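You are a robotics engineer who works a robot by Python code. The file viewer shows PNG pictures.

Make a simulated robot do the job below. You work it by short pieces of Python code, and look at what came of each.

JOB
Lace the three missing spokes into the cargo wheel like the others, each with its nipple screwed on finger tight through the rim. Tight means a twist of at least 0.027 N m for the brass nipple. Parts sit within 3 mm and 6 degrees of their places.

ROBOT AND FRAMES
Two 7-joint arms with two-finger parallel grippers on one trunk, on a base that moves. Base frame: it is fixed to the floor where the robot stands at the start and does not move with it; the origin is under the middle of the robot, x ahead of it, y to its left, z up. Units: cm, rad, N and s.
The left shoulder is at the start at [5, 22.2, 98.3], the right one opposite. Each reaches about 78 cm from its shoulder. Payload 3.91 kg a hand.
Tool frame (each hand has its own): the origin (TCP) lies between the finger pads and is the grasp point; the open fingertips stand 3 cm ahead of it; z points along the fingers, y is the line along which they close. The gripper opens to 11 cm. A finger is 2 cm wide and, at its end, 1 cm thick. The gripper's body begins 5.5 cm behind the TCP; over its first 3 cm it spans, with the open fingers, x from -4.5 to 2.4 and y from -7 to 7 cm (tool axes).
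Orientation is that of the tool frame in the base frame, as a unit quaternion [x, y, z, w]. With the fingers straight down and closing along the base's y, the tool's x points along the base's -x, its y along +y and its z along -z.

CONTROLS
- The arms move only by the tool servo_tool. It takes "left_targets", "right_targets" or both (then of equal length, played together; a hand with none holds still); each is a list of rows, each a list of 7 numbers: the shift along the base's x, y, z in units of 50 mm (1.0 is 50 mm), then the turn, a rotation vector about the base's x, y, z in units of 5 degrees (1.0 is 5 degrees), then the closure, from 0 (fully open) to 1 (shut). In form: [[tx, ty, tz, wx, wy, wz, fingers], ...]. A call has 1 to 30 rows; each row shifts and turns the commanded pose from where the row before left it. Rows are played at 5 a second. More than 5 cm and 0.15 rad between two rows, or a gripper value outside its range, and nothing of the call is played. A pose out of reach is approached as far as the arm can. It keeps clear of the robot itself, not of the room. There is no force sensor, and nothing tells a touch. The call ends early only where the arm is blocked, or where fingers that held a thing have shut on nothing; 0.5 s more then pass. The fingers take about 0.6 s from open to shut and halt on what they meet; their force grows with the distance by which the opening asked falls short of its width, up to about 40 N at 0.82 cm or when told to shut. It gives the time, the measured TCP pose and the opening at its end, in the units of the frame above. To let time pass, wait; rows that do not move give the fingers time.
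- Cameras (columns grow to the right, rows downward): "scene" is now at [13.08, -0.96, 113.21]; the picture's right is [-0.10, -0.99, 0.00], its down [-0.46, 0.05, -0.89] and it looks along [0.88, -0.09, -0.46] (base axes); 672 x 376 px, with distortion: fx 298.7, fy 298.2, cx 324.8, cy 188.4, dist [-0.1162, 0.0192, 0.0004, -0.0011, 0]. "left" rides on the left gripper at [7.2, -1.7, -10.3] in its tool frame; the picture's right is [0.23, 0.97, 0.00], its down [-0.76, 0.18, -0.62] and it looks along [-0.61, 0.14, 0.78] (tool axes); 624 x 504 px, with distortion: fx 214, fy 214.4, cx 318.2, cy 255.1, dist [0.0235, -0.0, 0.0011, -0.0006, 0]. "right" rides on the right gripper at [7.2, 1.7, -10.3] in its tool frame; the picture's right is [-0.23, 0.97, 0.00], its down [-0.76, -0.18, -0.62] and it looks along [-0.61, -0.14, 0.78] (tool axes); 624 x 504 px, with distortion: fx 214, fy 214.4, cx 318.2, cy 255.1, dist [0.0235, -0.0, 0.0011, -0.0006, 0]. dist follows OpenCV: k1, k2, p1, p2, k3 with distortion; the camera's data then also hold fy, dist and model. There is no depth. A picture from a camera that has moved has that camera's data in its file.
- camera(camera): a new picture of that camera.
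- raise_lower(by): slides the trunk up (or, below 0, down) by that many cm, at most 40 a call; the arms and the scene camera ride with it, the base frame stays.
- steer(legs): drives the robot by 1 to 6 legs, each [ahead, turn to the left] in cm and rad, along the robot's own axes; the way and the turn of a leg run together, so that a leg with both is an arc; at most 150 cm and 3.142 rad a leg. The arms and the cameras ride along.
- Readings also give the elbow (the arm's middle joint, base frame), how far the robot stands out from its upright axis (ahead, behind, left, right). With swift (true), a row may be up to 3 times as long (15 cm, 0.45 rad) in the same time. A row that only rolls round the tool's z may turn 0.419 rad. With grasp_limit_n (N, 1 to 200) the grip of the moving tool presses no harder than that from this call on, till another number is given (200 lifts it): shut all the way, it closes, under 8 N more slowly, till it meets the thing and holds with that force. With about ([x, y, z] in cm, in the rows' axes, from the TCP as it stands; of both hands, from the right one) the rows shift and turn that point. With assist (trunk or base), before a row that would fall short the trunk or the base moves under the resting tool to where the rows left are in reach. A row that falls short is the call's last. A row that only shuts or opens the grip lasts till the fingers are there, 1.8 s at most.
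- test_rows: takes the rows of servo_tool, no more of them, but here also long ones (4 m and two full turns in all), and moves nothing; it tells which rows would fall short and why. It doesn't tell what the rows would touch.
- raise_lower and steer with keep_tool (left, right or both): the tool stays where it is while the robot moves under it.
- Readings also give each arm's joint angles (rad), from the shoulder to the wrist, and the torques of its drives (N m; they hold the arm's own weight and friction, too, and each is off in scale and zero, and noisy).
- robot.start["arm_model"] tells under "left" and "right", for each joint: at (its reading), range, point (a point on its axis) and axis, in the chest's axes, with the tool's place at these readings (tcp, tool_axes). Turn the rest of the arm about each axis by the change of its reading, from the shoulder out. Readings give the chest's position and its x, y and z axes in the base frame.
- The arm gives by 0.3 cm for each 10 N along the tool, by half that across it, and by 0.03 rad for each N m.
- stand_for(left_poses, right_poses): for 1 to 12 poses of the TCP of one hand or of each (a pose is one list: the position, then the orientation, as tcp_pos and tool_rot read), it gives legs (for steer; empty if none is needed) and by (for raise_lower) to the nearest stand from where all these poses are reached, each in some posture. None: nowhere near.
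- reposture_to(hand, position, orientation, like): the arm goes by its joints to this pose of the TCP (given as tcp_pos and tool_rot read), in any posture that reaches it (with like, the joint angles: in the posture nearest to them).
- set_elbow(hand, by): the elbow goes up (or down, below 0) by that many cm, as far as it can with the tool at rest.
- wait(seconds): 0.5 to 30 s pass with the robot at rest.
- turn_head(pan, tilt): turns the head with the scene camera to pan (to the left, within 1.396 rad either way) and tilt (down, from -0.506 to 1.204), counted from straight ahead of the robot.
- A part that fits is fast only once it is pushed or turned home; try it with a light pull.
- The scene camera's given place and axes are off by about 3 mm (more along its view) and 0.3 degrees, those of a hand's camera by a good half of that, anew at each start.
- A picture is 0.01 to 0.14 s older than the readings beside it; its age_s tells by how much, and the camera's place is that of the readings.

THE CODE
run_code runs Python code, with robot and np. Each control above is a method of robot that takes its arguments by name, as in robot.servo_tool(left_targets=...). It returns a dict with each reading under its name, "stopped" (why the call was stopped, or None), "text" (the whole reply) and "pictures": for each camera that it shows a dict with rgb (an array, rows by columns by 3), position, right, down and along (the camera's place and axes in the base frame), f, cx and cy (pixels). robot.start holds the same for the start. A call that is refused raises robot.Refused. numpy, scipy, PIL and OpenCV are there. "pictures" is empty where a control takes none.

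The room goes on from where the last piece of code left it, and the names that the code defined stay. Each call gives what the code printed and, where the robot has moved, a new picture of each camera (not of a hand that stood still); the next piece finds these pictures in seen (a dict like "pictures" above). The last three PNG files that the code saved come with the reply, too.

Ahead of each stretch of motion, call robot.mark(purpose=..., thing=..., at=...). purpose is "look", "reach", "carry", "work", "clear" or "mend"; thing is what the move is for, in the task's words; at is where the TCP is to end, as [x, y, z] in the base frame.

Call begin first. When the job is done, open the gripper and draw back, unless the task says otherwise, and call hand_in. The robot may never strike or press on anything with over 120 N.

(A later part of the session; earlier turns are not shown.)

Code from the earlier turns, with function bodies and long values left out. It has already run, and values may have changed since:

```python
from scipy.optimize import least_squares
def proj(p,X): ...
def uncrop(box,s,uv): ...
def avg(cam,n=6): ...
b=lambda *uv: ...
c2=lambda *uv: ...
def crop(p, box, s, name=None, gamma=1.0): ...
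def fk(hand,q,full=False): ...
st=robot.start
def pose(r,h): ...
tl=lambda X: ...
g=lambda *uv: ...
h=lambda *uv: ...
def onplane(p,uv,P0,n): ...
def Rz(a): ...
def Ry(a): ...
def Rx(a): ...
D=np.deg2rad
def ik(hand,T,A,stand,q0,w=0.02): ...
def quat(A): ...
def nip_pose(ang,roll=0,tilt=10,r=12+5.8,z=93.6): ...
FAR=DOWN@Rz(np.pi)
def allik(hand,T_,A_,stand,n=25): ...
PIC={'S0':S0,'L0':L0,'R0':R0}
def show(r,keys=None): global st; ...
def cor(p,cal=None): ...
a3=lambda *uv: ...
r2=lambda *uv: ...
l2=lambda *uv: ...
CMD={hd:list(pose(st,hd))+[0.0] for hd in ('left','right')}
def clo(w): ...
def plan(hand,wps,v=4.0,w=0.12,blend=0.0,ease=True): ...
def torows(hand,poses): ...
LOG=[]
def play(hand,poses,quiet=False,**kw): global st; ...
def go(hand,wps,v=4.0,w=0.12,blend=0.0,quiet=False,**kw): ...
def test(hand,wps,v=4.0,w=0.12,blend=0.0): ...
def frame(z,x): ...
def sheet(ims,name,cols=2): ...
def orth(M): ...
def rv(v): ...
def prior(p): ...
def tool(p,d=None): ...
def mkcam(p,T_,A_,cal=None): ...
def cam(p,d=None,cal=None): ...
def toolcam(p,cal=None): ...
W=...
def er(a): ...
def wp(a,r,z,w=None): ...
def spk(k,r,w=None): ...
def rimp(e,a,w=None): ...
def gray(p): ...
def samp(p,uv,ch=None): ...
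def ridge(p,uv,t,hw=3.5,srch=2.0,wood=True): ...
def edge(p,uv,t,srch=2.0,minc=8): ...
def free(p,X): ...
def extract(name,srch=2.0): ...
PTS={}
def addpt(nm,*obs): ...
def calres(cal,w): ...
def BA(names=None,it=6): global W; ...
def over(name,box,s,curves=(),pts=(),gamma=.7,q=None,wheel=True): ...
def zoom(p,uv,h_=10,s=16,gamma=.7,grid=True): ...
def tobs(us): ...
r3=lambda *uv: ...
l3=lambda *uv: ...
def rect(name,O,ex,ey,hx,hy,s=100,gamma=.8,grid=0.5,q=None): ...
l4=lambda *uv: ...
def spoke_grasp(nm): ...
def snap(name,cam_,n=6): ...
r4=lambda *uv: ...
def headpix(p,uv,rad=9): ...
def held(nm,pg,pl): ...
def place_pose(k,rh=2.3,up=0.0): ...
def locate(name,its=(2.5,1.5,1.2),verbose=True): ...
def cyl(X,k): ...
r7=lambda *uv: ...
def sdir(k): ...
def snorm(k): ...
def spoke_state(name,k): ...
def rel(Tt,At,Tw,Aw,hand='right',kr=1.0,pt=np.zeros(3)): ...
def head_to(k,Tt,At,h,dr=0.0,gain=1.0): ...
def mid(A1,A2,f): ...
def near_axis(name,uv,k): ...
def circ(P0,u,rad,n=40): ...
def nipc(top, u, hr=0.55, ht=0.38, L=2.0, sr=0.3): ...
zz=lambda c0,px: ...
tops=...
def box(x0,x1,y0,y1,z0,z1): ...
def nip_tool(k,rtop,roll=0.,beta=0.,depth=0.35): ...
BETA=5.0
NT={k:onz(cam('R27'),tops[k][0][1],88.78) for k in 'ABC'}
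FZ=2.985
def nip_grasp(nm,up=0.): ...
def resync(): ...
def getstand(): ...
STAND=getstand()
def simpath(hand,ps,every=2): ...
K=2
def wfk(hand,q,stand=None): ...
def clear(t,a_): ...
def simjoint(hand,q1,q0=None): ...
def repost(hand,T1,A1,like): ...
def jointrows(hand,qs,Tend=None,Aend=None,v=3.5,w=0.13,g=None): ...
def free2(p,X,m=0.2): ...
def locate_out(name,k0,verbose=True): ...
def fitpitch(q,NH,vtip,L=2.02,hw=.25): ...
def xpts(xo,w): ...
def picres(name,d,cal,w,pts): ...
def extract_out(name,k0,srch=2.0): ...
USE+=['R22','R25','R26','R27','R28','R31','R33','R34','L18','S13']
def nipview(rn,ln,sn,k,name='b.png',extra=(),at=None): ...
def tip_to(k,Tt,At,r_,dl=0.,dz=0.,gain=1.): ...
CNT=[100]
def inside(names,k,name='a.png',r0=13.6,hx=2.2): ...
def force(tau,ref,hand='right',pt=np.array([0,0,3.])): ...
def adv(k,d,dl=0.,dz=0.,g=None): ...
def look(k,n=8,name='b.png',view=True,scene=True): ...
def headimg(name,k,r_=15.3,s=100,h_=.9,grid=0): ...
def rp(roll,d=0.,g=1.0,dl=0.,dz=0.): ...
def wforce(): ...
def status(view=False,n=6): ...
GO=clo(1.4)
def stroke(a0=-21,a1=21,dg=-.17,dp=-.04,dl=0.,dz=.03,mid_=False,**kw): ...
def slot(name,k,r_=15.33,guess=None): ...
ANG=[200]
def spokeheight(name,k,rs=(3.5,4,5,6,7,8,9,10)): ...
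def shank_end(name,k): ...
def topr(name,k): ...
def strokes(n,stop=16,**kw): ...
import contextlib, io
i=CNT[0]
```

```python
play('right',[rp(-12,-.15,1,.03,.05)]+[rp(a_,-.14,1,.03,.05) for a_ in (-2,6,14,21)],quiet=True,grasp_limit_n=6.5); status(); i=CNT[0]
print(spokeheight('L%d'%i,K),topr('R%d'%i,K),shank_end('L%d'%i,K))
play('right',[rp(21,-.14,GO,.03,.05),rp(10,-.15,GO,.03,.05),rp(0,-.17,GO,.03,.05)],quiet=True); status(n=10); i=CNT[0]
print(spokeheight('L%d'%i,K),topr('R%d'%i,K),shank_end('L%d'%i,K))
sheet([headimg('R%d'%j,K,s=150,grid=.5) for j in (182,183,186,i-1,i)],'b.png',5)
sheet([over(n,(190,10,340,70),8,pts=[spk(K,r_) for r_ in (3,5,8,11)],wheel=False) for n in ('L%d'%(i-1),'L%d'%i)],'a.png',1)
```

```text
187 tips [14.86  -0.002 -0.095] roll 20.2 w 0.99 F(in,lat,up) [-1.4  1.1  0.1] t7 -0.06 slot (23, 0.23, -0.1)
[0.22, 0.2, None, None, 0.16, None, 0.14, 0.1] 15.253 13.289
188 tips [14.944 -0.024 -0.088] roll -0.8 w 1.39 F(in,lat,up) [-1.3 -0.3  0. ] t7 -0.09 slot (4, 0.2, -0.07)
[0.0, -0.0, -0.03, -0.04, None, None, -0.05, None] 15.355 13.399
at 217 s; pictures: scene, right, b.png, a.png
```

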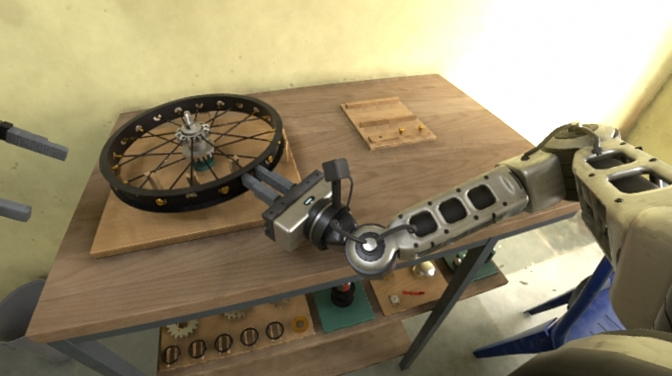

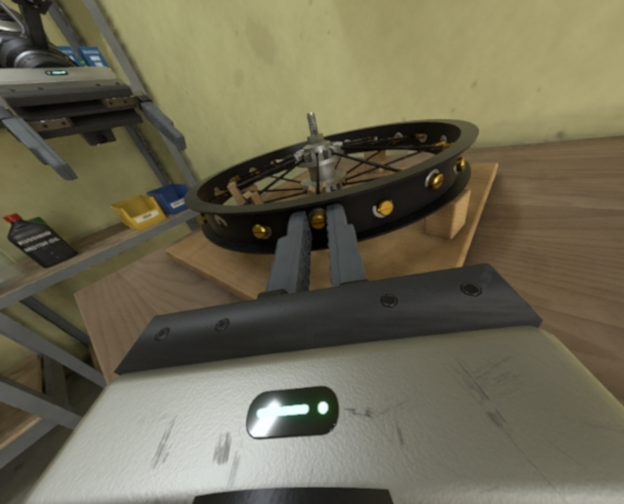

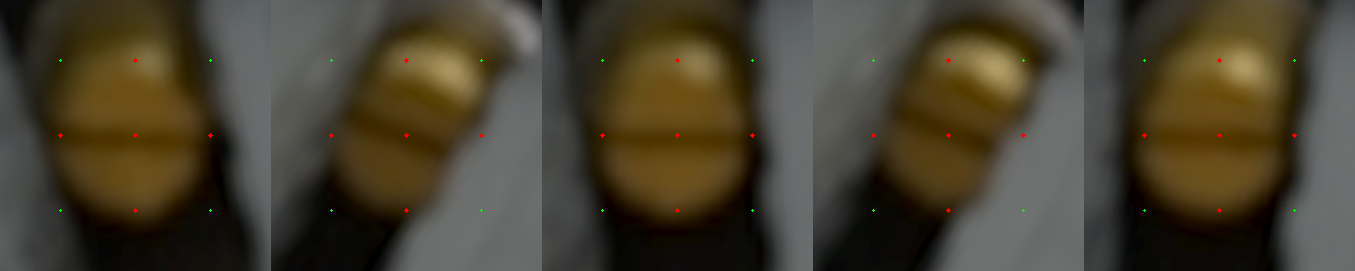

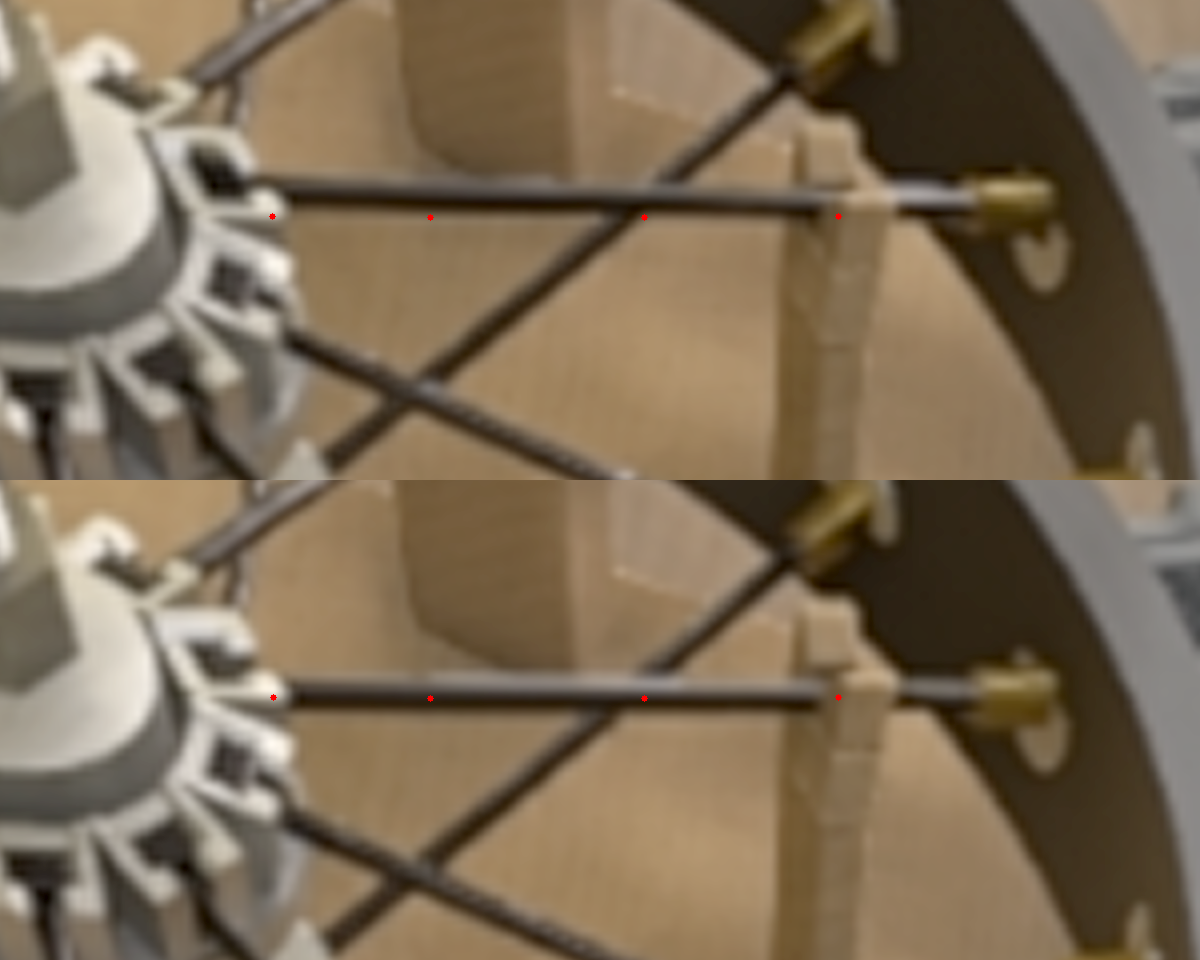

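```python
NT2={}
sheet([zoom(n,proj(cam(n),NT[k]),20,9,.7) for k in 'BC' for n in ('R28','R31','R32')],'a.png',3)
for k in 'BC': print([proj(cam(n),NT[k]) for n in ('R28','R31','R32')])
q0=np.array(st['right_joint angles']); print(q0)
for yaw in (0,-15,-30):
    for k in 'BC': print(yaw,k,*ik('right',NT[k]+[0,0,2.6],Rz(D(yaw))@Ry(D(2))@FAR,STAND,np.array([1.5,0.8,-1.55,0.7,1.6,-1.6,-2.6])))
T_,A_=nip_tool(0,15.3,0,BETA)
for seed in ([0.9,0.4,-1.7,1.7,-1.0,-1.6,-1.5],[0.5,0.2,-1.3,1.7,-1.2,-1.4,-1.7],[1.2,0.3,-2.0,1.7,-1.0,-1.8,-1.5]): print(*ik('right',T_,A_,STAND,np.array(seed)))
```

```text
[array([389.48 , 206.218]), array([380.429, 194.156]), array([365.199,  92.314])]
[array([465.568, 190.431]), array([448.67 , 179.301]), array([459.257,  64.415])]
[ 1.173  0.89  -1.868  2.178 -0.876 -0.995 -1.15 ]
0 B [ 1.562  0.807 -1.55   0.915  1.564 -1.613 -2.926] 7.5872421813748015e-06 [ 39.138 -39.152 110.158]
0 C [ 1.585  0.872 -1.598  0.893  1.571 -1.578 -2.982] 1.072004222238292 [ 37.942 -40.679 110.541]
-15 B [ 1.56   0.809 -1.545  0.913  1.57  -1.612 -2.668] 9.178296875139885e-06 [ 39.099 -39.204 110.125]
-15 C [ 1.563  0.826 -1.55   0.777  1.567 -1.611 -2.82 ] 5.042185745236557e-06 [ 38.799 -39.606 110.187]
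-30 B [ 1.559  0.813 -1.542  0.915  1.575 -1.608 -2.408] 1.6355221730068268e-05 [ 39.026 -39.303 110.094]
-30 C [ 1.562  0.829 -1.546  0.778  1.573 -1.609 -2.561] 6.748929244582936e-06 [ 38.735 -39.69  110.158]
[ 0.828  0.123 -1.571  1.848 -0.826 -1.822 -1.693] 1.2464710063323477e-05 [ 37.04  -20.837  90.147]
[ 0.482  0.069 -1.26   1.848 -1.111 -1.526 -1.897] 9.980126056376144e-06 [ 29.367 -20.136  84.163]
[ 1.001  0.11  -1.728  1.848 -0.654 -1.943 -1.555] 1.2538082554223878e-05 [ 39.983 -20.134  93.972]
at 217 s; pictures: a.png
```

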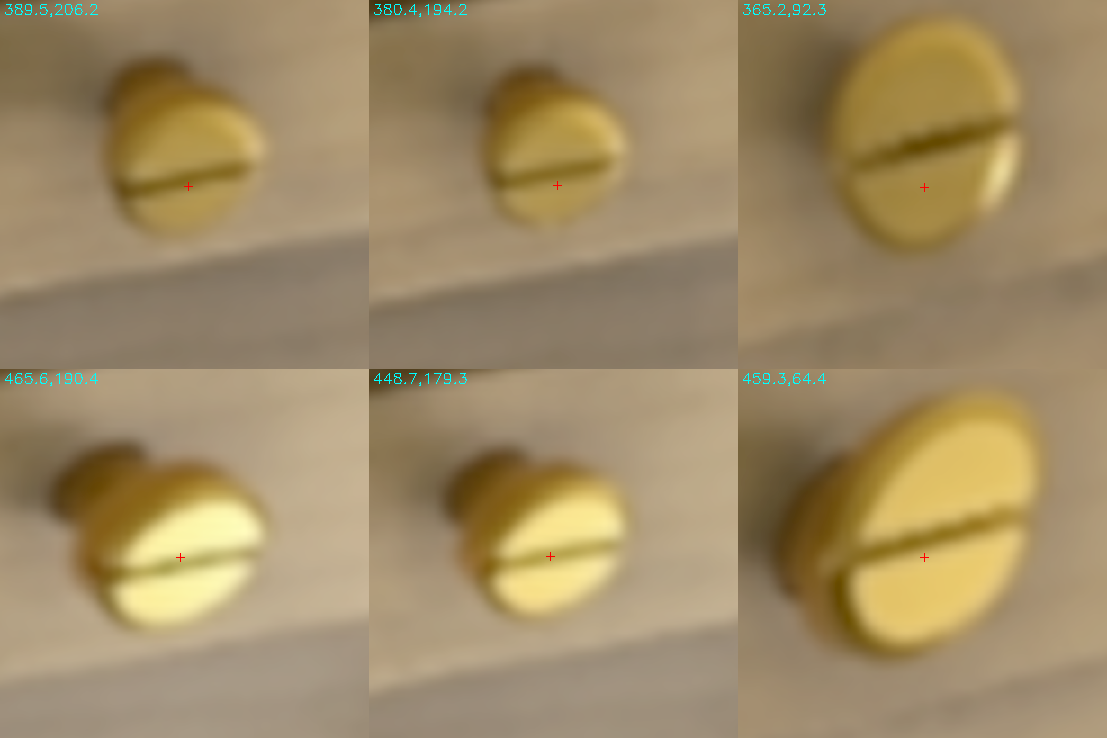

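```python
zq=lambda c0,px:np.array([round(c0[0])-20,round(c0[1])-20])+(np.array(px)+.5)/9-.5
addpt('NB',('R28',zq((389.48,206.2),(186,179))),('R31',zq((380.4,194.2),(557-369,172))),('R32',zq((365.2,92.3),(930-738,143))),('R27',tops['B'][0][1]),('R3',tops['B'][1][1]))
addpt('NC',('R28',zq((465.57,190.4),(186,564-369))),('R31',zq((448.7,179.3),(558-369,555-369))),('R32',zq((459.3,64.4),(938-738,535-369))),('R27',tops['C'][0][1]),('R3',tops['C'][1][1]))
def darkc(p,uv,h_=9):
    x0,y0=int(uv[0])-h_,int(uv[1])-h_; g_=gray(p)[y0:y0+2*h_+1,x0:x0+2*h_+1]; w_=np.clip(np.median(g_)*.75-g_,0,np.median(g_)*.4); yy,xx=np.mgrid[:2*h_+1,:2*h_+1]
    return np.array([x0+(w_*xx).sum()/w_.sum(),y0+(w_*yy).sum()/w_.sum()])
addpt('holeA',('R31',darkc(PIC['R31'],(317,196.5),6)),('R32',darkc(PIC['R32'],(283,105),11)))
MISS={0,2,18}
for n in ('R101','R105','R186','R188'): locate_out(n,2)
USE+=['R32','R101','R105','R186','R188']; BA(USE,it=5)
print(PTS['NB'],PTS['NC'],PTS['holeA'])
NT['B'],NT['C']=PTS['NB'].copy(),PTS['NC'].copy()
Lb=NT['B'][2]-PTS['holeA'][2]
ims=[]
for k in 'BC':
    for n in ('R28','R31','R32'):
        u=proj(cam(n),NT[k]).astype(int); ims.append(over(n,(u[0]-22,u[1]-22,u[0]+18,u[1]+18),10,curves=nipc(NT[k],np.array([0,0,-1.]),.52,.4,Lb,.34),wheel=False))
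sheet(ims,'a.png',3)
```

```text
R101 15 20 76 d [-0.018 -0.027 -0.047] [-0.02   0.01  -0.059] rms 0.92 sd [0.01  0.009 0.007]
R105 22 20 62 d [ 0.038  0.019 -0.052] [-0.022 -0.025  0.008] rms 0.89 sd [0.009 0.008 0.007]
R186 24 19 62 d [ 0.02  -0.054 -0.143] [ 0.047 -0.002  0.012] rms 1.06 sd [0.009 0.009 0.008]
R188 23 20 67 d [ 0.045 -0.032 -0.141] [-0.047  0.016 -0.074] rms 1.0 sd [0.009 0.008 0.007]
cost 3171 {'cx': (69.015, 0.012), 'cy': (6.148, 0.012), 'ph': (177.802, 0.024), 'zt': (94.189, 0.017), 'st': (0.147, 0.001), 'zb': (91.813, 0.017), 'sb': (0.149, 0.001), 'ri': (14.543, 0.007), 'ro': (15.8, 0.008), 'z1': (94.804, 0.017), 'z0': (91.22, 0.017), 'xs': (2.269, 0.028), 'zs': (-6.43, 0.026), 'y1': (2.547, 0.016), 'y2': (4.641, 0.026), 'fx': (0.927, 0.008), 'fz': (2.967, 0.02), 'eb': (-0.165, 0.014), 'fw': (5.585, 0.013), 'rhead': (0.478, 0.003), 'otop': (0.102, 0.009), 'reye': (0.794, 0.005), 'oeye': (-0.109, 0.009)}
scene [ 0.056 -0.189  0.297] [ 0.228 -0.088  0.13 ] sd [0.046 0.041 0.045]
left [-0.033 -0.032 -0.015] [ 0.068 -0.139  0.023] sd [0.018 0.012 0.021]
right [ 0.067  0.044 -0.02 ] [0.015 0.071 0.002] sd [0.014 0.01  0.018]
[ 67.225 -34.953  88.991] [ 67.089 -39.721  88.955] [ 67.365 -30.184  87.656]
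at 217 s; pictures: a.png
```

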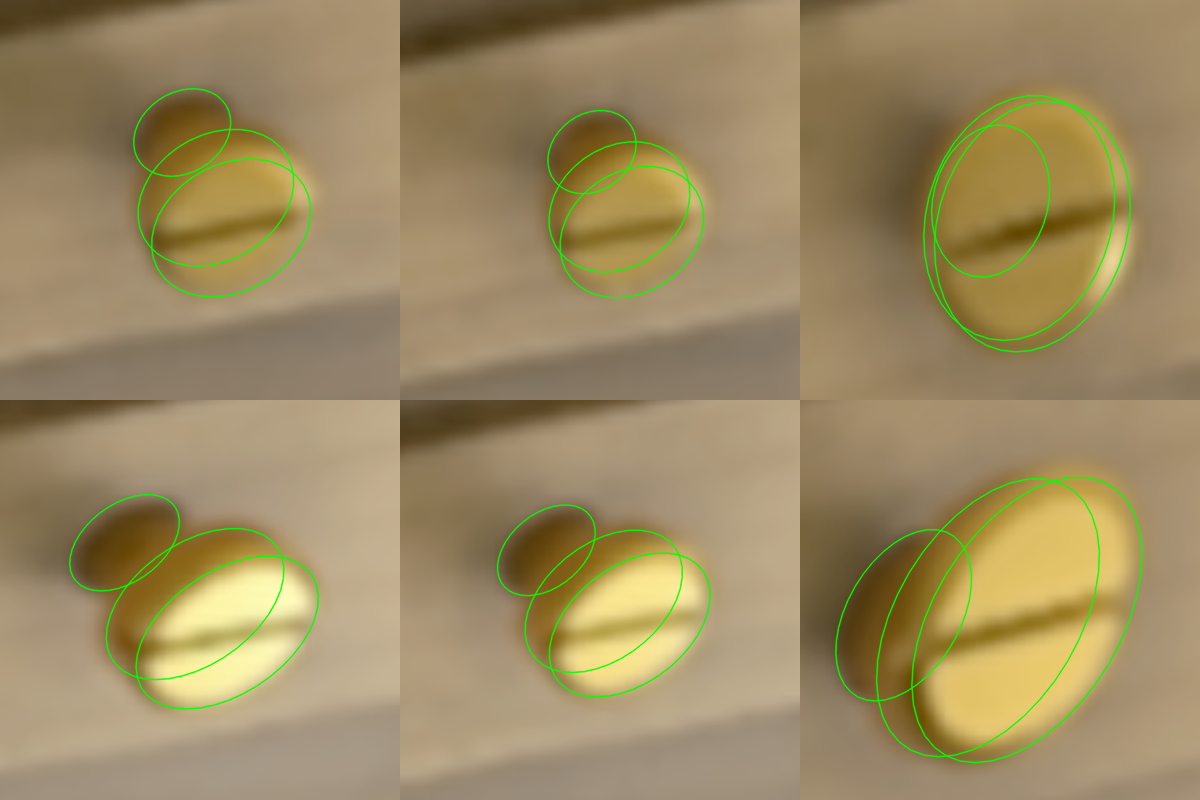

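```python
FZ=W['fz']; DEP=0.46; NL=2.08; REYE=W['reye']
AN=Rz(D(-15))@Ry(D(BETA))@FAR
Tg,Ag=nip_grasp('B',0.75); Tc,Ac,_=CMD['right']
robot.mark(purpose='clear',thing='first nipple',at=list(Tc+2.2*sdir(K)))
go('right',[(Tc+2.2*er(W['ph']+18*K),Ac)],v=1.2)
snap('R200','right',10); locate_out('R200',K); print(topr('R200',K),topr('R200',3),topr('R200',1),slot('R200',K))
crop(PIC['R200'],(230,130,430,240),7,'b.png',.6)
Tc=CMD['right'][0]
wps=[(Tc+[0,-3,2.5],mid(Ac,Ag,.08)),([58,-21,97.5],mid(Ac,Ag,.55)),(Tg+[-0.5,1.5,3.5],Ag,clo(2.0)),(Tg,Ag)]
ps=plan('right',wps,3.5,.12,.8); tr=robot.test_rows(right_targets=torows('right',ps))['text']; print(tr,np.array([clear(t,a_) for t,a_,g in ps]).T)
simpath('right',ps,3)
```

```text
stopped: None | t 218.3
right [52.3, -4.8, 92.91] [0.653, 0.206, 0.697, -0.211] w 1.39 
  q [1.173, 0.941, -1.909, 2.244, -0.915, -1.025, -1.148] 
  tau [5.08, 0.72, 5.65, 4.83, -1.03, -0.66, -0.08] elbow [34.71, -42.17, 102.42]
  err [-0.131  0.159  0.116] [-0.523 -0.414  0.523]
R200 14 25 76 d [-0.015 -0.106 -0.022] [-0.016  0.05  -0.088] rms 0.85 sd [0.01  0.009 0.007]
15.395 15.313 15.324 (0, 0.22, -0.07)
every row is in reach [[ 0.   0.9  2.   3.1  4.3  5.6  6.8  8.1  9.5 11.  12.4 14.  15.7 16.5 17.4 18.5 19.4 19.9 20.1]
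 [ 3.1  4.7  6.2  7.1  8.1  8.4  8.4  8.5  8.5  8.2  7.8  7.3  6.8  6.4  6.1  5.8  4.7  3.1  2.1]]
0 tcp [52.4 -5.7 93.4] wrist [ 36.5 -16.1  92.9] elbow [ 34.4 -43.1 103. ] [ 1.2   0.97 -1.9   2.28 -0.84 -1.02 -1.16] 0.0
3 tcp [ 53.7 -11.   95.8] wrist [ 37.4 -19.5 100.5] elbow [ 31.  -46.6 108. ] [ 1.45  1.17 -1.88  2.42 -0.23 -0.9  -1.34] 0.0
6 tcp [ 56.  -16.2  96.7] wrist [ 41.2 -22.5 106.9] elbow [ 28.7 -48.1 111.4] [ 1.73  1.27 -1.89  2.35  0.56 -0.83 -1.7 ] 0.0
9 tcp [ 58.4 -21.5  97.4] wrist [ 47.2 -25.5 112.2] elbow [ 28.9 -47.8 113.3] [ 1.88  1.25 -1.86  2.11  1.22 -0.99 -2.08] 0.0
12 tcp [ 62.1 -26.7  96.7] wrist [ 55.9 -28.8 114.6] elbow [ 32.4 -45.5 114.6] [ 1.89  1.1  -1.85  1.7   1.59 -1.23 -2.34] 0.0
15 tcp [ 65.8 -32.   96. ] wrist [ 65.6 -32.7 114.9] elbow [ 37.8 -40.3 115. ] [ 1.82  0.85 -1.86  1.1   1.79 -1.53 -2.58] 0.0
18 tcp [ 67.4 -35.   92.2] wrist [ 69.  -35.4 111.2] elbow [ 40.3 -37.3 112.9] [ 1.71  0.73 -1.87  0.77  1.83 -1.58 -2.75] 0.0
at 218 s; pictures: scene, right, b.png
```

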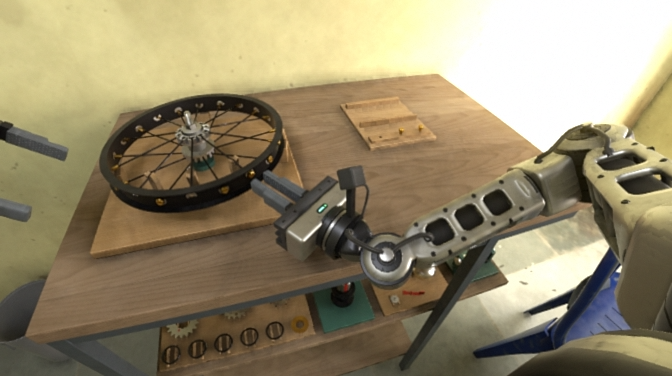

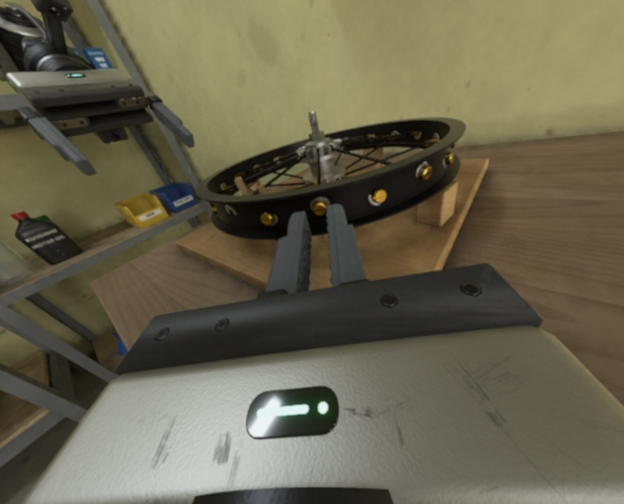

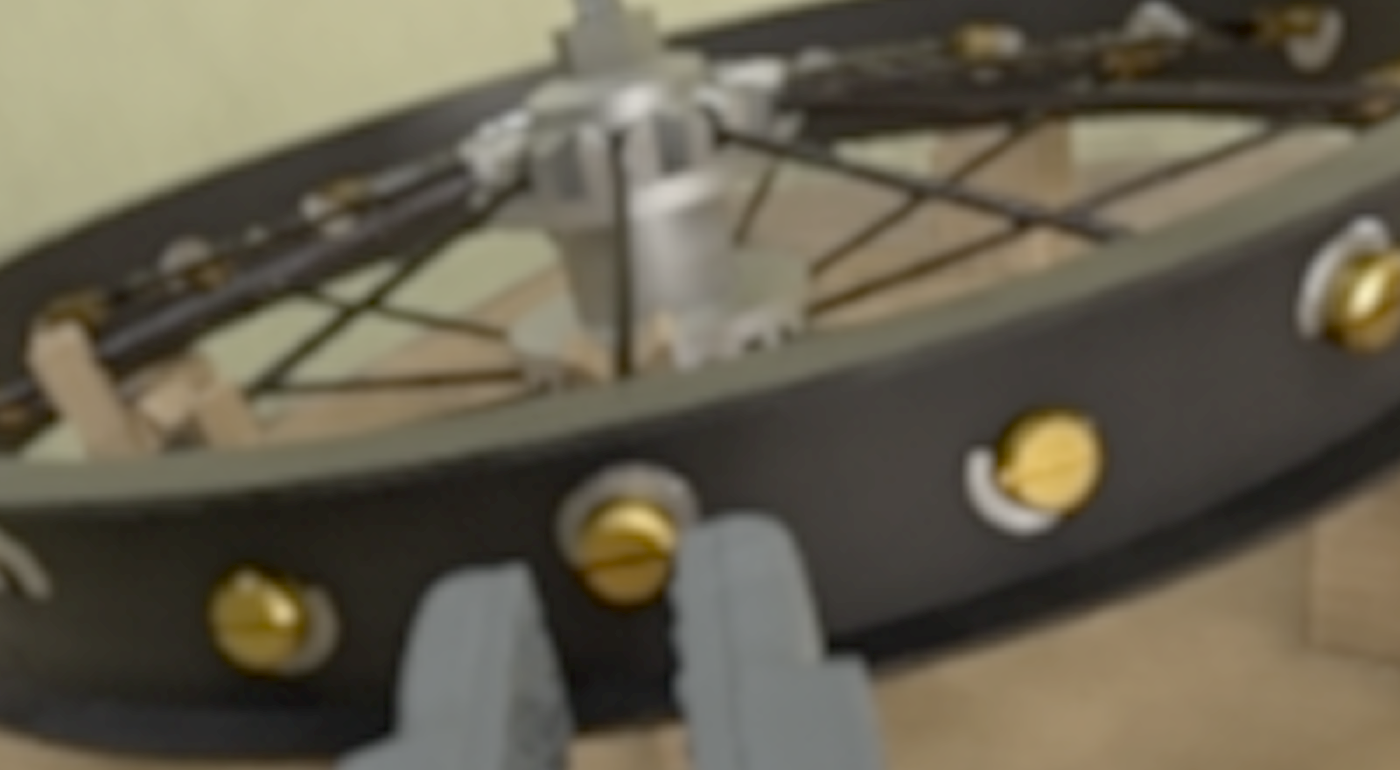

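```python
robot.mark(purpose='reach',thing='second nipple',at=list(nip_grasp('B')[0]))
play('right',ps)
snap('R201','right',8)
ims=[zoom('R201',proj(cam('R201'),X),15,14) for X in (NT['B'],NT['C'],PTS['holeA'])]; sheet(ims,'a.png',3)
print([proj(cam('R201'),X) for X in (NT['B'],NT['C'],PTS['holeA'])])
```

```text
stopped: None | t 222.4
right [67.25, -34.99, 92.11] [0.991, -0.125, -0.039, -0.014] w 1.99 
  q [1.723, 0.737, -1.911, 0.791, 1.864, -1.557, -2.763] 
  tau [9.46, -1.15, 4.64, -1.11, -0.04, 0.0, 0.02] elbow [39.93, -37.32, 113.03]
  err [-0.186  0.019 -0.128] [ 0.906 -0.612  0.577]
[array([316.187, 217.575]), array([383.027, 189.49 ]), array([263.888, 230.01 ])]
at 222 s; pictures: scene, right, a.png
```

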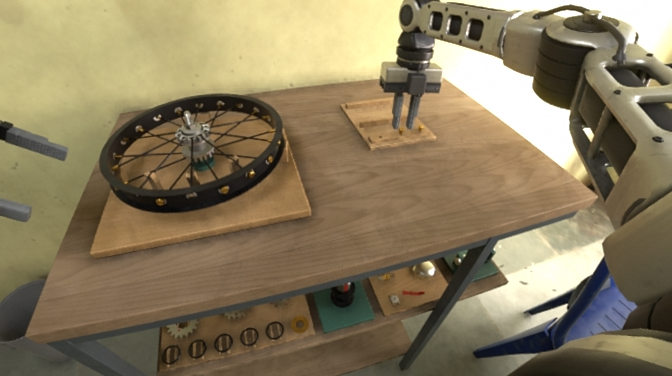

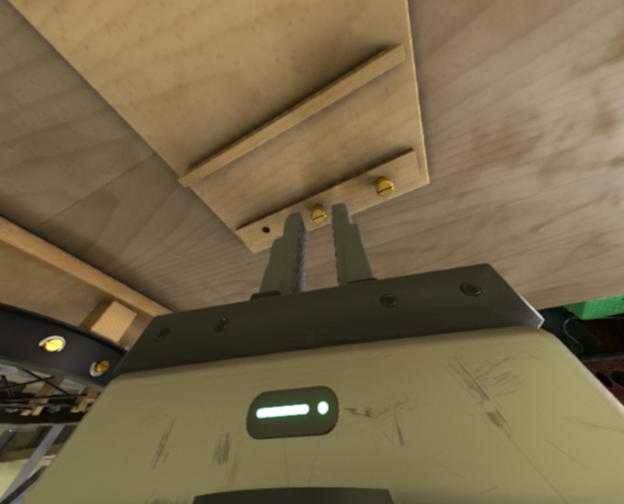

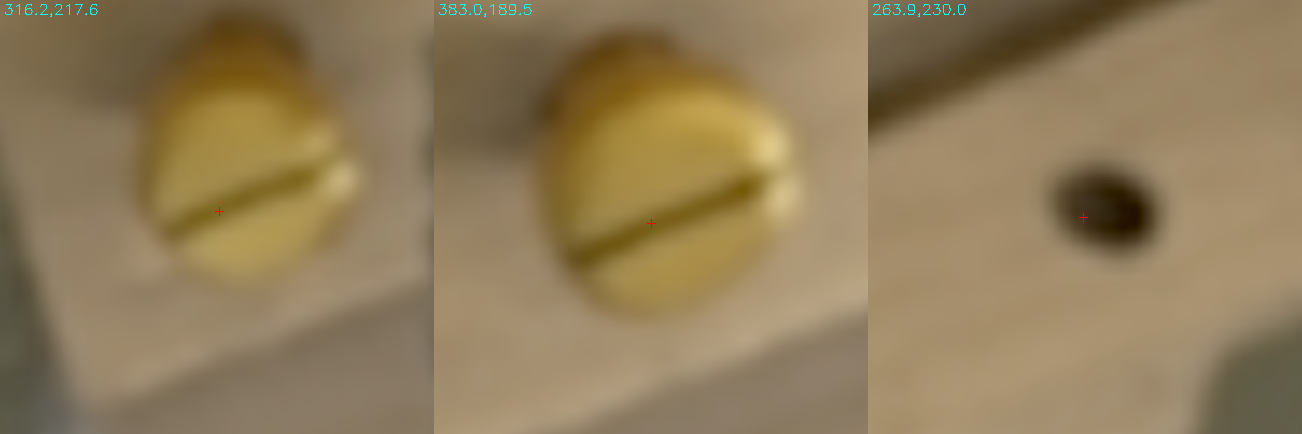

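```python
z15=lambda c0,px:np.array([round(c0[0])-15,round(c0[1])-15])+(np.array(px)+.5)/14-.5
addpt('NB',('R201',z15((316.2,217.6),(248,199)))); addpt('NC',('R201',z15((383.0,189.49),(672-434,222)))); addpt('holeA',('R201',darkc(PIC['R201'],(265.5,229.5),7)))
Tt,At=locate_out('R201',5); print('nipple top in tool',At.T@(NT['B']-Tt))
def rebase(hand,Tt,At):
    CMD[hand]=[Tt.copy(),orth(At),CMD[hand][2]]
rebase('right',Tt,At)
Tw,Aw=nip_grasp('B'); Tw=Tw-0.05*Aw[:,0]
go('right',[(Tw,Aw)],v=.4)
snap('R202','right',6)
q=toolcam('R202'); Tt,At=tool(PIC['R202'])
ims=[zoom('R202',proj(cam('R202'),X),15,14) for X in (NT['B'],NT['C'],PTS['holeA'])]; sheet(ims,'a.png',3)
print([proj(cam('R202'),X) for X in (NT['B'],NT['C'],PTS['holeA'])],'wanted',proj(q,[0.05,0,FZ-DEP]))
```

```text
R201 0 1 0 d [0.039 0.096 0.034] [ 0.024 -0.006  0.005] rms 0.89 sd [0.024 0.018 0.034]
nipple top in tool [ 0.14  -0.006  3.197]
stopped: None | t 223.4
right [67.41, -35.09, 91.65] [0.991, -0.129, -0.043, -0.004] w 1.99 
  q [1.71, 0.726, -1.915, 0.78, 1.854, -1.552, -2.752] 
  tau [9.18, -1.69, 4.78, -1.84, 0.02, -0.02, -0.08] elbow [40.2, -36.78, 112.63]
  err [ 0.022 -0.093  0.157] [-0.189 -0.006  0.175]
[array([316.302, 223.511]), array([383.846, 194.423]), array([263.048, 236.329])] wanted [318.025 223.207]
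at 223 s; pictures: scene, right, a.png
```

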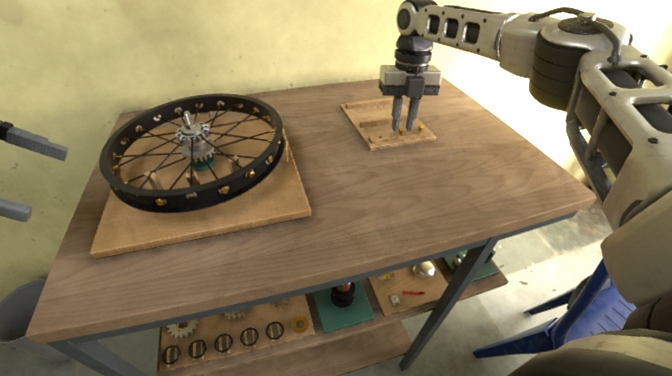

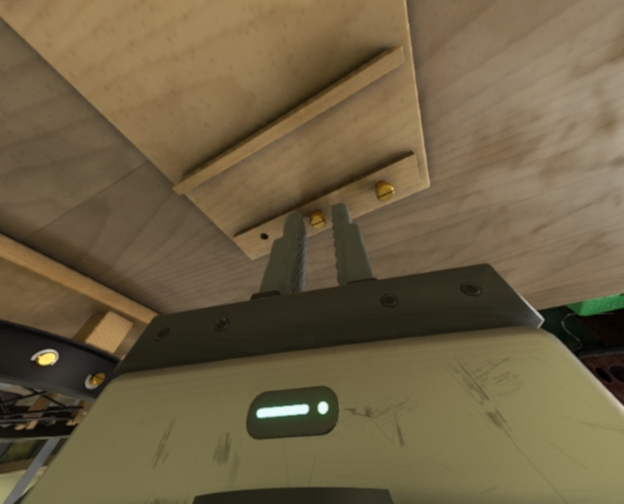

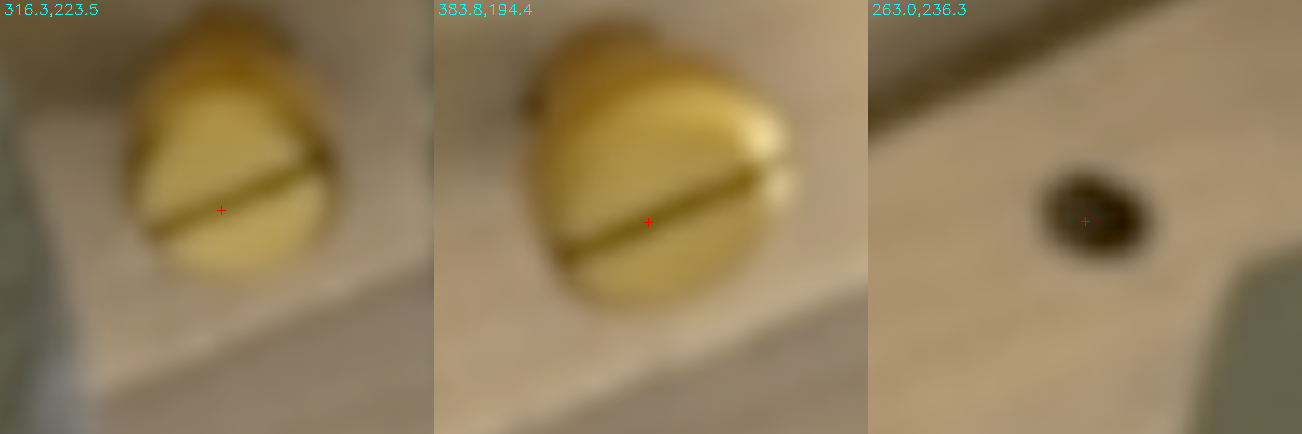

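```python
addpt('NB',('R202',z15((316.3,223.51),(236,198)))); addpt('NC',('R202',z15((383.8,194.4),(664-434,214)))); addpt('holeA',('R202',darkc(PIC['R202'],(264,236),7)))
Tt,At=locate_out('R202',5); NH=At.T@(NT['B']-Tt); NU=At.T@[0,0,-1.]; print(NH,NU)
Tc,Ac,_=CMD['right']
go('right',[(Tc,Ac,1.0)],grasp_limit_n=15,quiet=True); print(st['right_grip_width'])
K=0
robot.mark(purpose='carry',thing='second nipple',at=list(nip_tool(K,15.4,0,BETA,DEP)[0]))
go('right',[(Tc+[0,0,3.0],Ac)],v=1.0)
snap('R203','right',10)
q=toolcam('R203')
sheet([over('R203',(296,192,340,236),14,curves=nipc(NH*[1,0,1],NU*[1,0,1],.52,.45,NL,.26),q=q,wheel=False),crop(PIC['R203'],(296,192,340,236),14,None,.7)],'a.png')
T_,A_=nip_tool(0,15.3,0,BETA)
for sd_ in ((0.2,-0.4,0.0,110.3),(-2,-0.6,0.05,110.3)):
    for seed in ([0.9,0.4,-1.7,1.5,-1.0,-1.6,-1.5],[0.5,0.2,-1.3,1.5,-1.2,-1.4,-1.7],[1.3,0.2,-2.0,1.5,-0.5,-1.7,-1.5],[1.6,0.1,-2.2,1.5,-0.3,-1.8,-1.2]): print(sd_,*ik('right',T_,A_,sd_,np.array(seed)))
```

```text
R202 0 1 0 d [-0.     0.069  0.014] [ 0.006 -0.001 -0.003] rms 0.52 sd [0.023 0.017 0.033]
[-0.033 -0.081  2.706] [ 0.086 -0.003  0.996]
0.95
stopped: None | t 225.9
right [67.51, -34.97, 94.62] [0.991, -0.129, -0.043, -0.004] w 0.95 
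  q [1.758, 0.721, -1.895, 0.771, 1.841, -1.613, -2.752] 
  tau [9.19, -1.88, 4.66, -1.65, 0.06, -0.19, -0.07] elbow [40.14, -36.77, 113.94]
  err [0.122 0.027 0.127] [-0.189 -0.006  0.175]
(0.2, -0.4, 0.0, 110.3) [ 0.922  0.017 -1.52   1.559 -0.708 -1.554 -1.593] 1.1312576958185312e-05 [ 29.004 -21.121  92.383]
(0.2, -0.4, 0.0, 110.3) [ 0.629 -0.045 -1.208  1.559 -0.988 -1.321 -1.798] 9.416173770663577e-06 [ 23.216 -19.405  86.742]
(0.2, -0.4, 0.0, 110.3) [ 1.197 -0.009 -1.812  1.559 -0.411 -1.705 -1.351] 5.1016297737932175e-06 [ 32.713 -20.391  98.987]
(0.2, -0.4, 0.0, 110.3) [ 1.405 -0.086 -2.034  1.559 -0.149 -1.769 -1.129] 5.46128100117601e-06 [ 34.145 -18.276 104.535]
(-2, -0.6, 0.05, 110.3) [ 0.944  0.057 -1.494  1.526 -0.686 -1.531 -1.571] 1.132757844533148e-05 [ 28.301 -21.02   92.92 ]
(-2, -0.6, 0.05, 110.3) [ 0.658 -0.014 -1.167  1.526 -0.966 -1.307 -1.779] 9.574838619395371e-06 [ 22.77  -19.345  87.251]
(-2, -0.6, 0.05, 110.3) [ 1.212  0.037 -1.799  1.526 -0.393 -1.675 -1.333] 5.187172878276264e-06 [ 31.788 -20.281  99.418]
(-2, -0.6, 0.05, 110.3) [ 1.416 -0.037 -2.034  1.526 -0.136 -1.733 -1.116] 5.400799861786457e-06 [ 33.106 -18.181 104.844]
at 226 s; pictures: scene, right, a.png
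```

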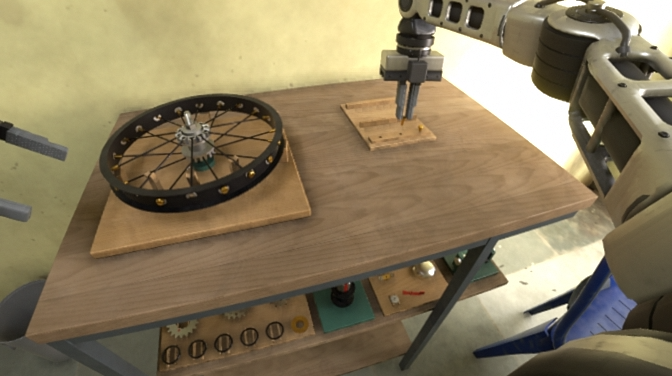

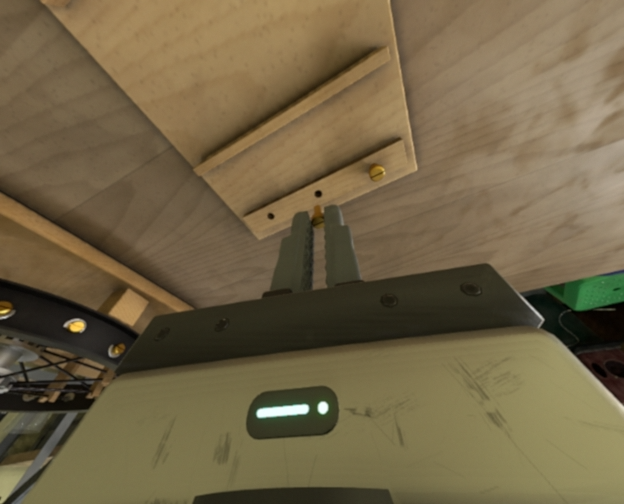

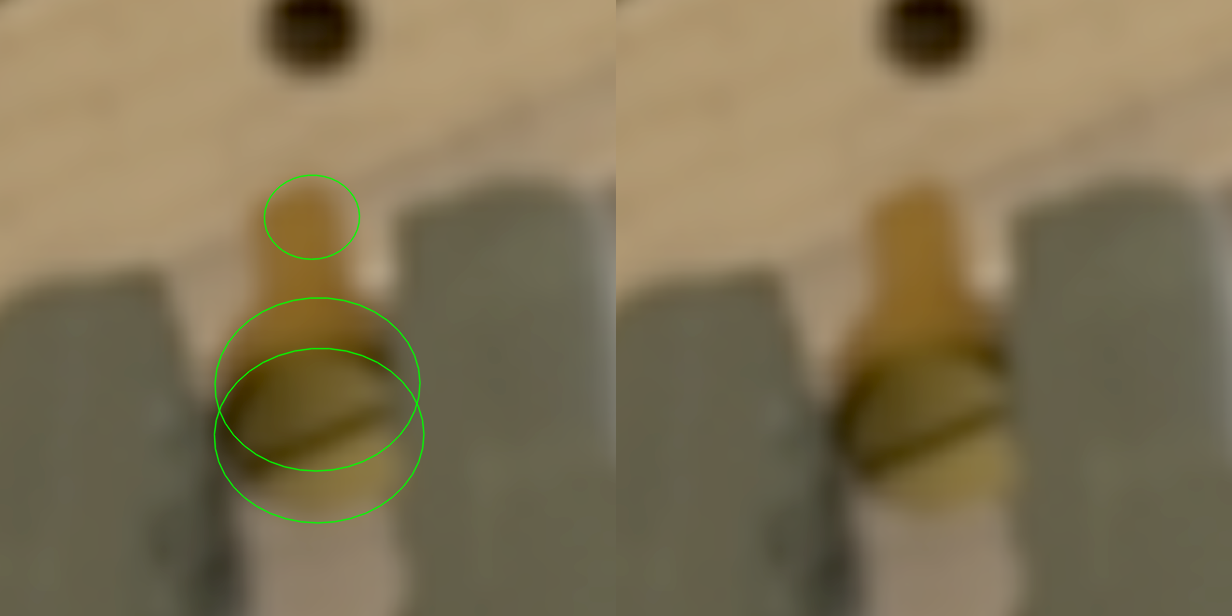

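```python
r=robot.steer(legs=[[-7.5,-0.107]],keep_tool='left'); show(r); resync(); STAND=getstand(); print(STAND)
DEP=0.27
T_,A_=nip_tool(K,18.3,0,BETA,DEP); Tc,Ac,_=CMD['right']
wps=[([51,-22,97],mid(Ac,A_,.5)),(T_+[-0.5,-7,2.5],mid(Ac,A_,.95)),(T_+[-0.3,-1,.5],A_),(T_,A_)]
ps=plan('right',wps,3.5,.12,.8); tr=robot.test_rows(right_targets=torows('right',ps))['text']; print(tr,np.array([clear(t,a_) for t,a_,g in ps]).T)
simpath('right',ps,3)
```

```text
stopped: None | t 228.3
left [56.43, 26.3, 101.08] [-0.618, 0.655, -0.297, -0.318] w 11.03 
  q [1.833, 0.696, -2.122, 0.791, -0.26, 1.536, -1.691] 
  tau [12.77, -1.74, 4.05, -2.0, 0.79, 0.11, -0.02] elbow [28.74, 39.61, 115.51]
right [55.87, -41.5, 94.49] [0.982, -0.184, -0.042, -0.006] w 0.95 
  q [1.773, 0.719, -1.937, 0.778, 1.871, -1.6, -2.745] 
  tau [9.61, -1.53, 4.74, -1.39, -0.02, -0.03, 0.04] elbow [28.49, -40.72, 114.73]
(0.35, -0.31, np.float64(-0.00029999999100000044), 110.38)
every row is in reach [[28.  26.6 24.6 22.7 20.8 19.2 17.7 15.6 13.2 10.6  8.3  6.3  4.7  3.1  2.   1.2  0.8  0.6]
 [ 4.5  4.7  5.1  5.5  6.1  6.6  7.3  7.9  8.2  8.3  8.3  8.   6.9  5.9  4.8  3.4  2.4  1.9]]
0 tcp [ 55.6 -40.6  94.6] wrist [ 56.4 -41.  113.6] elbow [ 27.6 -41.9 114.8] [ 1.8   0.77 -1.94  0.91  1.85 -1.55 -2.68] 0.0
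3 tcp [ 53.9 -33.5  95.5] wrist [ 48.9 -32.7 113.8] elbow [ 23.2 -45.8 115.9] [ 1.91  0.96 -1.94  1.54  1.59 -1.28 -2.25] 0.0
6 tcp [ 51.9 -25.4  96.6] wrist [ 40.9 -23.9 112. ] elbow [ 22.8 -46.1 116. ] [ 1.92  0.97 -1.94  1.98  1.12 -1.17 -1.76] 0.0
9 tcp [ 50.1 -16.3  96.5] wrist [ 34.5 -14.5 107.1] elbow [ 27.9 -41.5 115. ] [ 1.81  0.75 -1.95  2.19  0.58 -1.37 -1.28] 0.0
12 tcp [48.5 -6.2 95.6] wrist [ 30.1  -4.8 100.1] elbow [ 34.  -30.8 112. ] [ 1.66  0.34 -2.04  2.12  0.18 -1.74 -1.05] 0.0
15 tcp [47.7  3.7 93.7] wrist [28.7  4.6 93.2] elbow [ 34.9 -19.4 108.1] [ 1.53 -0.05 -2.13  1.79 -0.01 -1.91 -1.01] 0.0
17 tcp [48.   7.  92.5] wrist [29.1  7.7 91.4] elbow [ 34.3 -16.3 106.6] [ 1.48 -0.15 -2.14  1.64 -0.03 -1.88 -1.02] 0.0
at 228 s; pictures: scene, right
```

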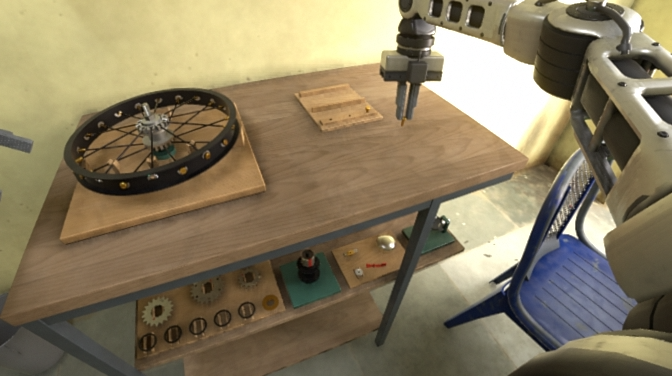

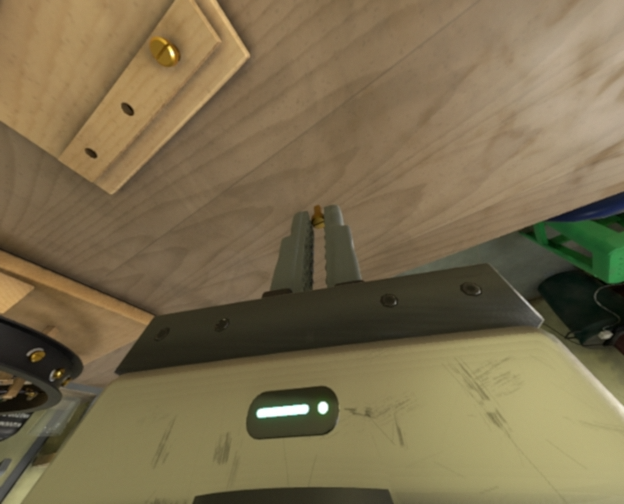

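```python
play('right',ps)
snap('L204','left',10); snap('S204','scene',10); locate('L204'); locate('S204'); REF={'L':'L204','S':'S204'}
CNT[0]=210; MISS={0,2,18}
def setnip(toppix,tippix,z):
    global NH,NU
    q=toolcam('R203'); NH=onplane(q,toppix,np.array([0,0,z]),np.array([0,0,1.]))
    un=lambda a_:np.array([a_[0],a_[1],np.sqrt(1-a_@a_)])
    a_=least_squares(lambda a_:proj(q,NH+NL*un(a_)+[.26,0,0])-tippix,[.08,0]).x; NU=un(a_); print('NH',NH,'pitch,yaw',np.rad2deg(a_))
setnip(uncrop((296,192),14,(318,436)),uncrop((296,192),14,(299,183)),2.68)
Tt,At=look(K,10)
```

```text
stopped: None | t 232.4
right [47.99, 7.17, 92.43] [0.685, -0.015, 0.728, 0.011] w 0.95 
  q [1.484, -0.166, -2.157, 1.635, -0.014, -1.885, -0.993] 
  tau [7.48, -1.14, 6.04, 0.4, -1.09, -0.76, -0.05] elbow [34.2, -15.95, 106.77]
  err [-0.03   0.216 -0.08 ] [ 0.384 -0.105  0.101]
L204 86 54 d [-0.049 -0.101  0.029] [ 0.01  -0.059  0.037] rms 0.99
S204 67 121 d [-0.036 -0.01  -0.001] [-0.046 -0.03   0.022] rms 1.09
NH [-0.01   0.002  2.68 ] pitch,yaw [ 3.206 -0.518]
R211 10 17 89 d [-0.028  0.008 -0.012] [-0.098 -0.11   0.06 ] rms 0.93 sd [0.012 0.009 0.008]
top [18.448 -0.142 -0.07 ] tip [16.383 -0.164 -0.13 ] tool-cmd [-0.108  0.142 -0.086] [ 0.274 -0.163  0.137]
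at 232 s; pictures: scene, right, b.png
```

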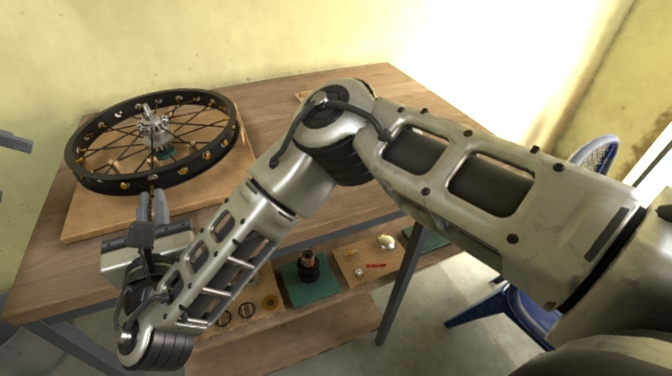

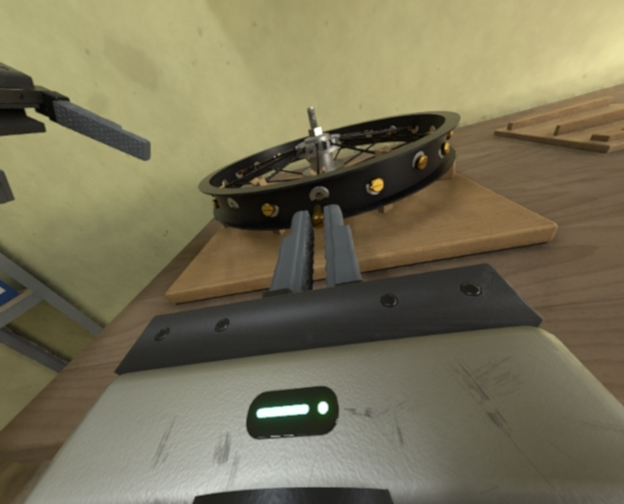

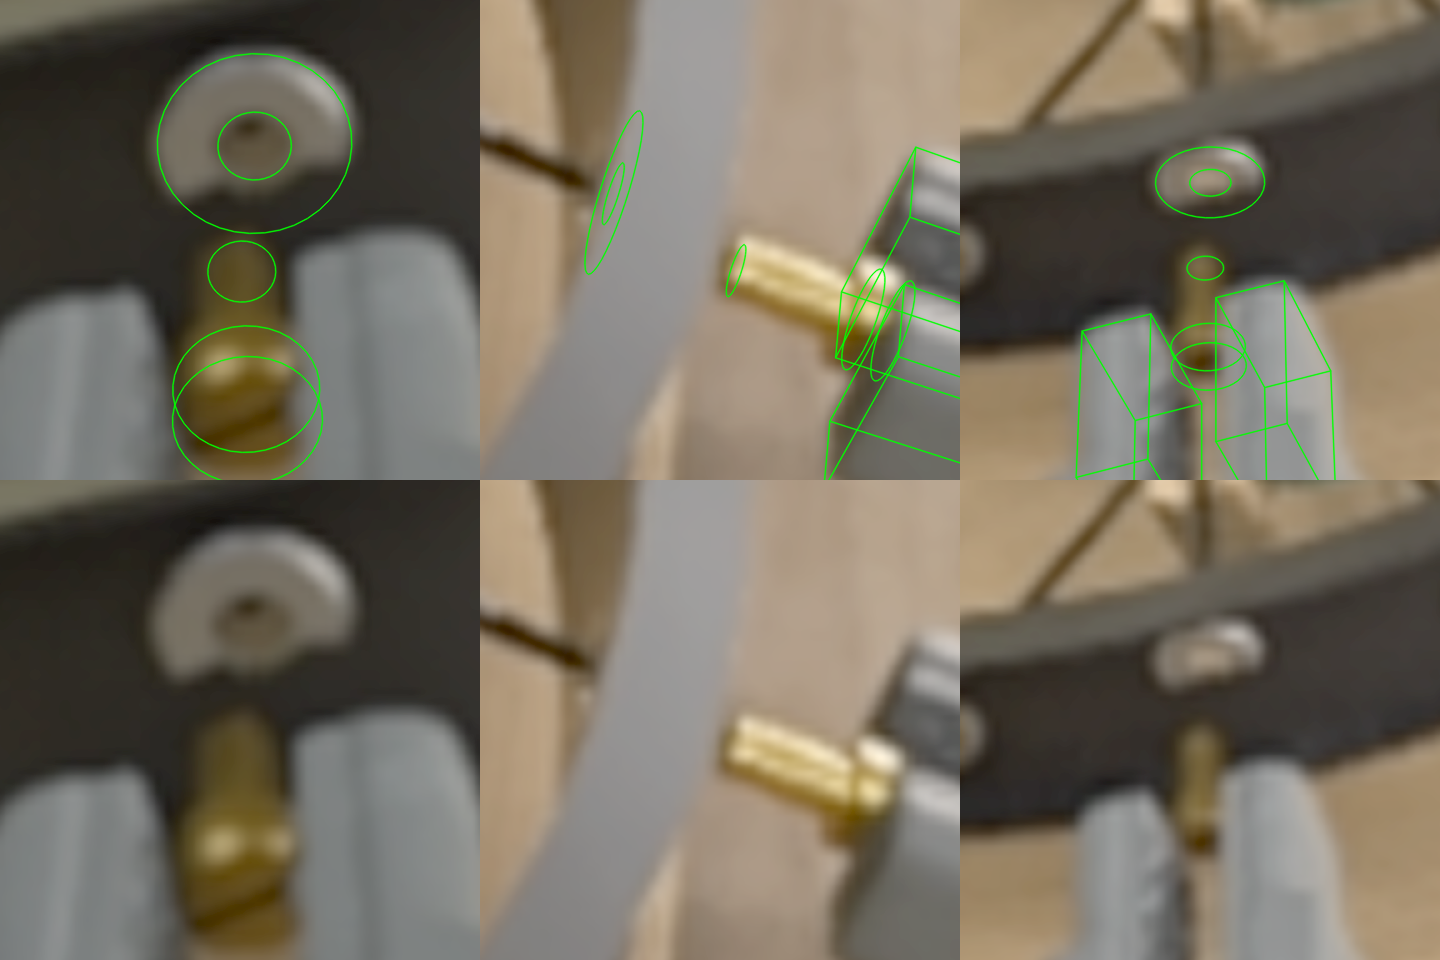

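```python
NU=np.array([np.sin(D(4.6)),-0.01,np.cos(D(4.6))]); NU/=np.linalg.norm(NU)
play('right',[(*tip_to(K,Tt,At,r_),1.0) for r_ in (16.1,15.7,15.3,15.12)])
Tt,At=look(K); TREF=np.mean([LOG[-1][6],LOG[-2][6]],0)
```

```text
stopped: None | t 233.5
right [49.4, 6.66, 92.71] [0.685, -0.014, 0.729, 0.01] w 0.95 
  q [1.497, -0.145, -2.152, 1.62, -0.016, -1.841, -0.995] 
  tau [7.81, -0.4, 5.87, -0.07, -0.97, -0.69, -0.05] elbow [34.14, -16.51, 107.09]
  err [ 0.118 -0.079 -0.066] [ 0.378 -0.183  0.265]
R212 15 19 84 d [-0.099  0.107  0.005] [ 0.023 -0.008 -0.102] rms 1.02 sd [0.011 0.008 0.008]
top [17.059  0.193  0.061] tip [15.     0.168  0.051] tool-cmd [ 0.004 -0.033 -0.015] [ 0.359 -0.125  0.176]
at 234 s; pictures: scene, right, b.png
```

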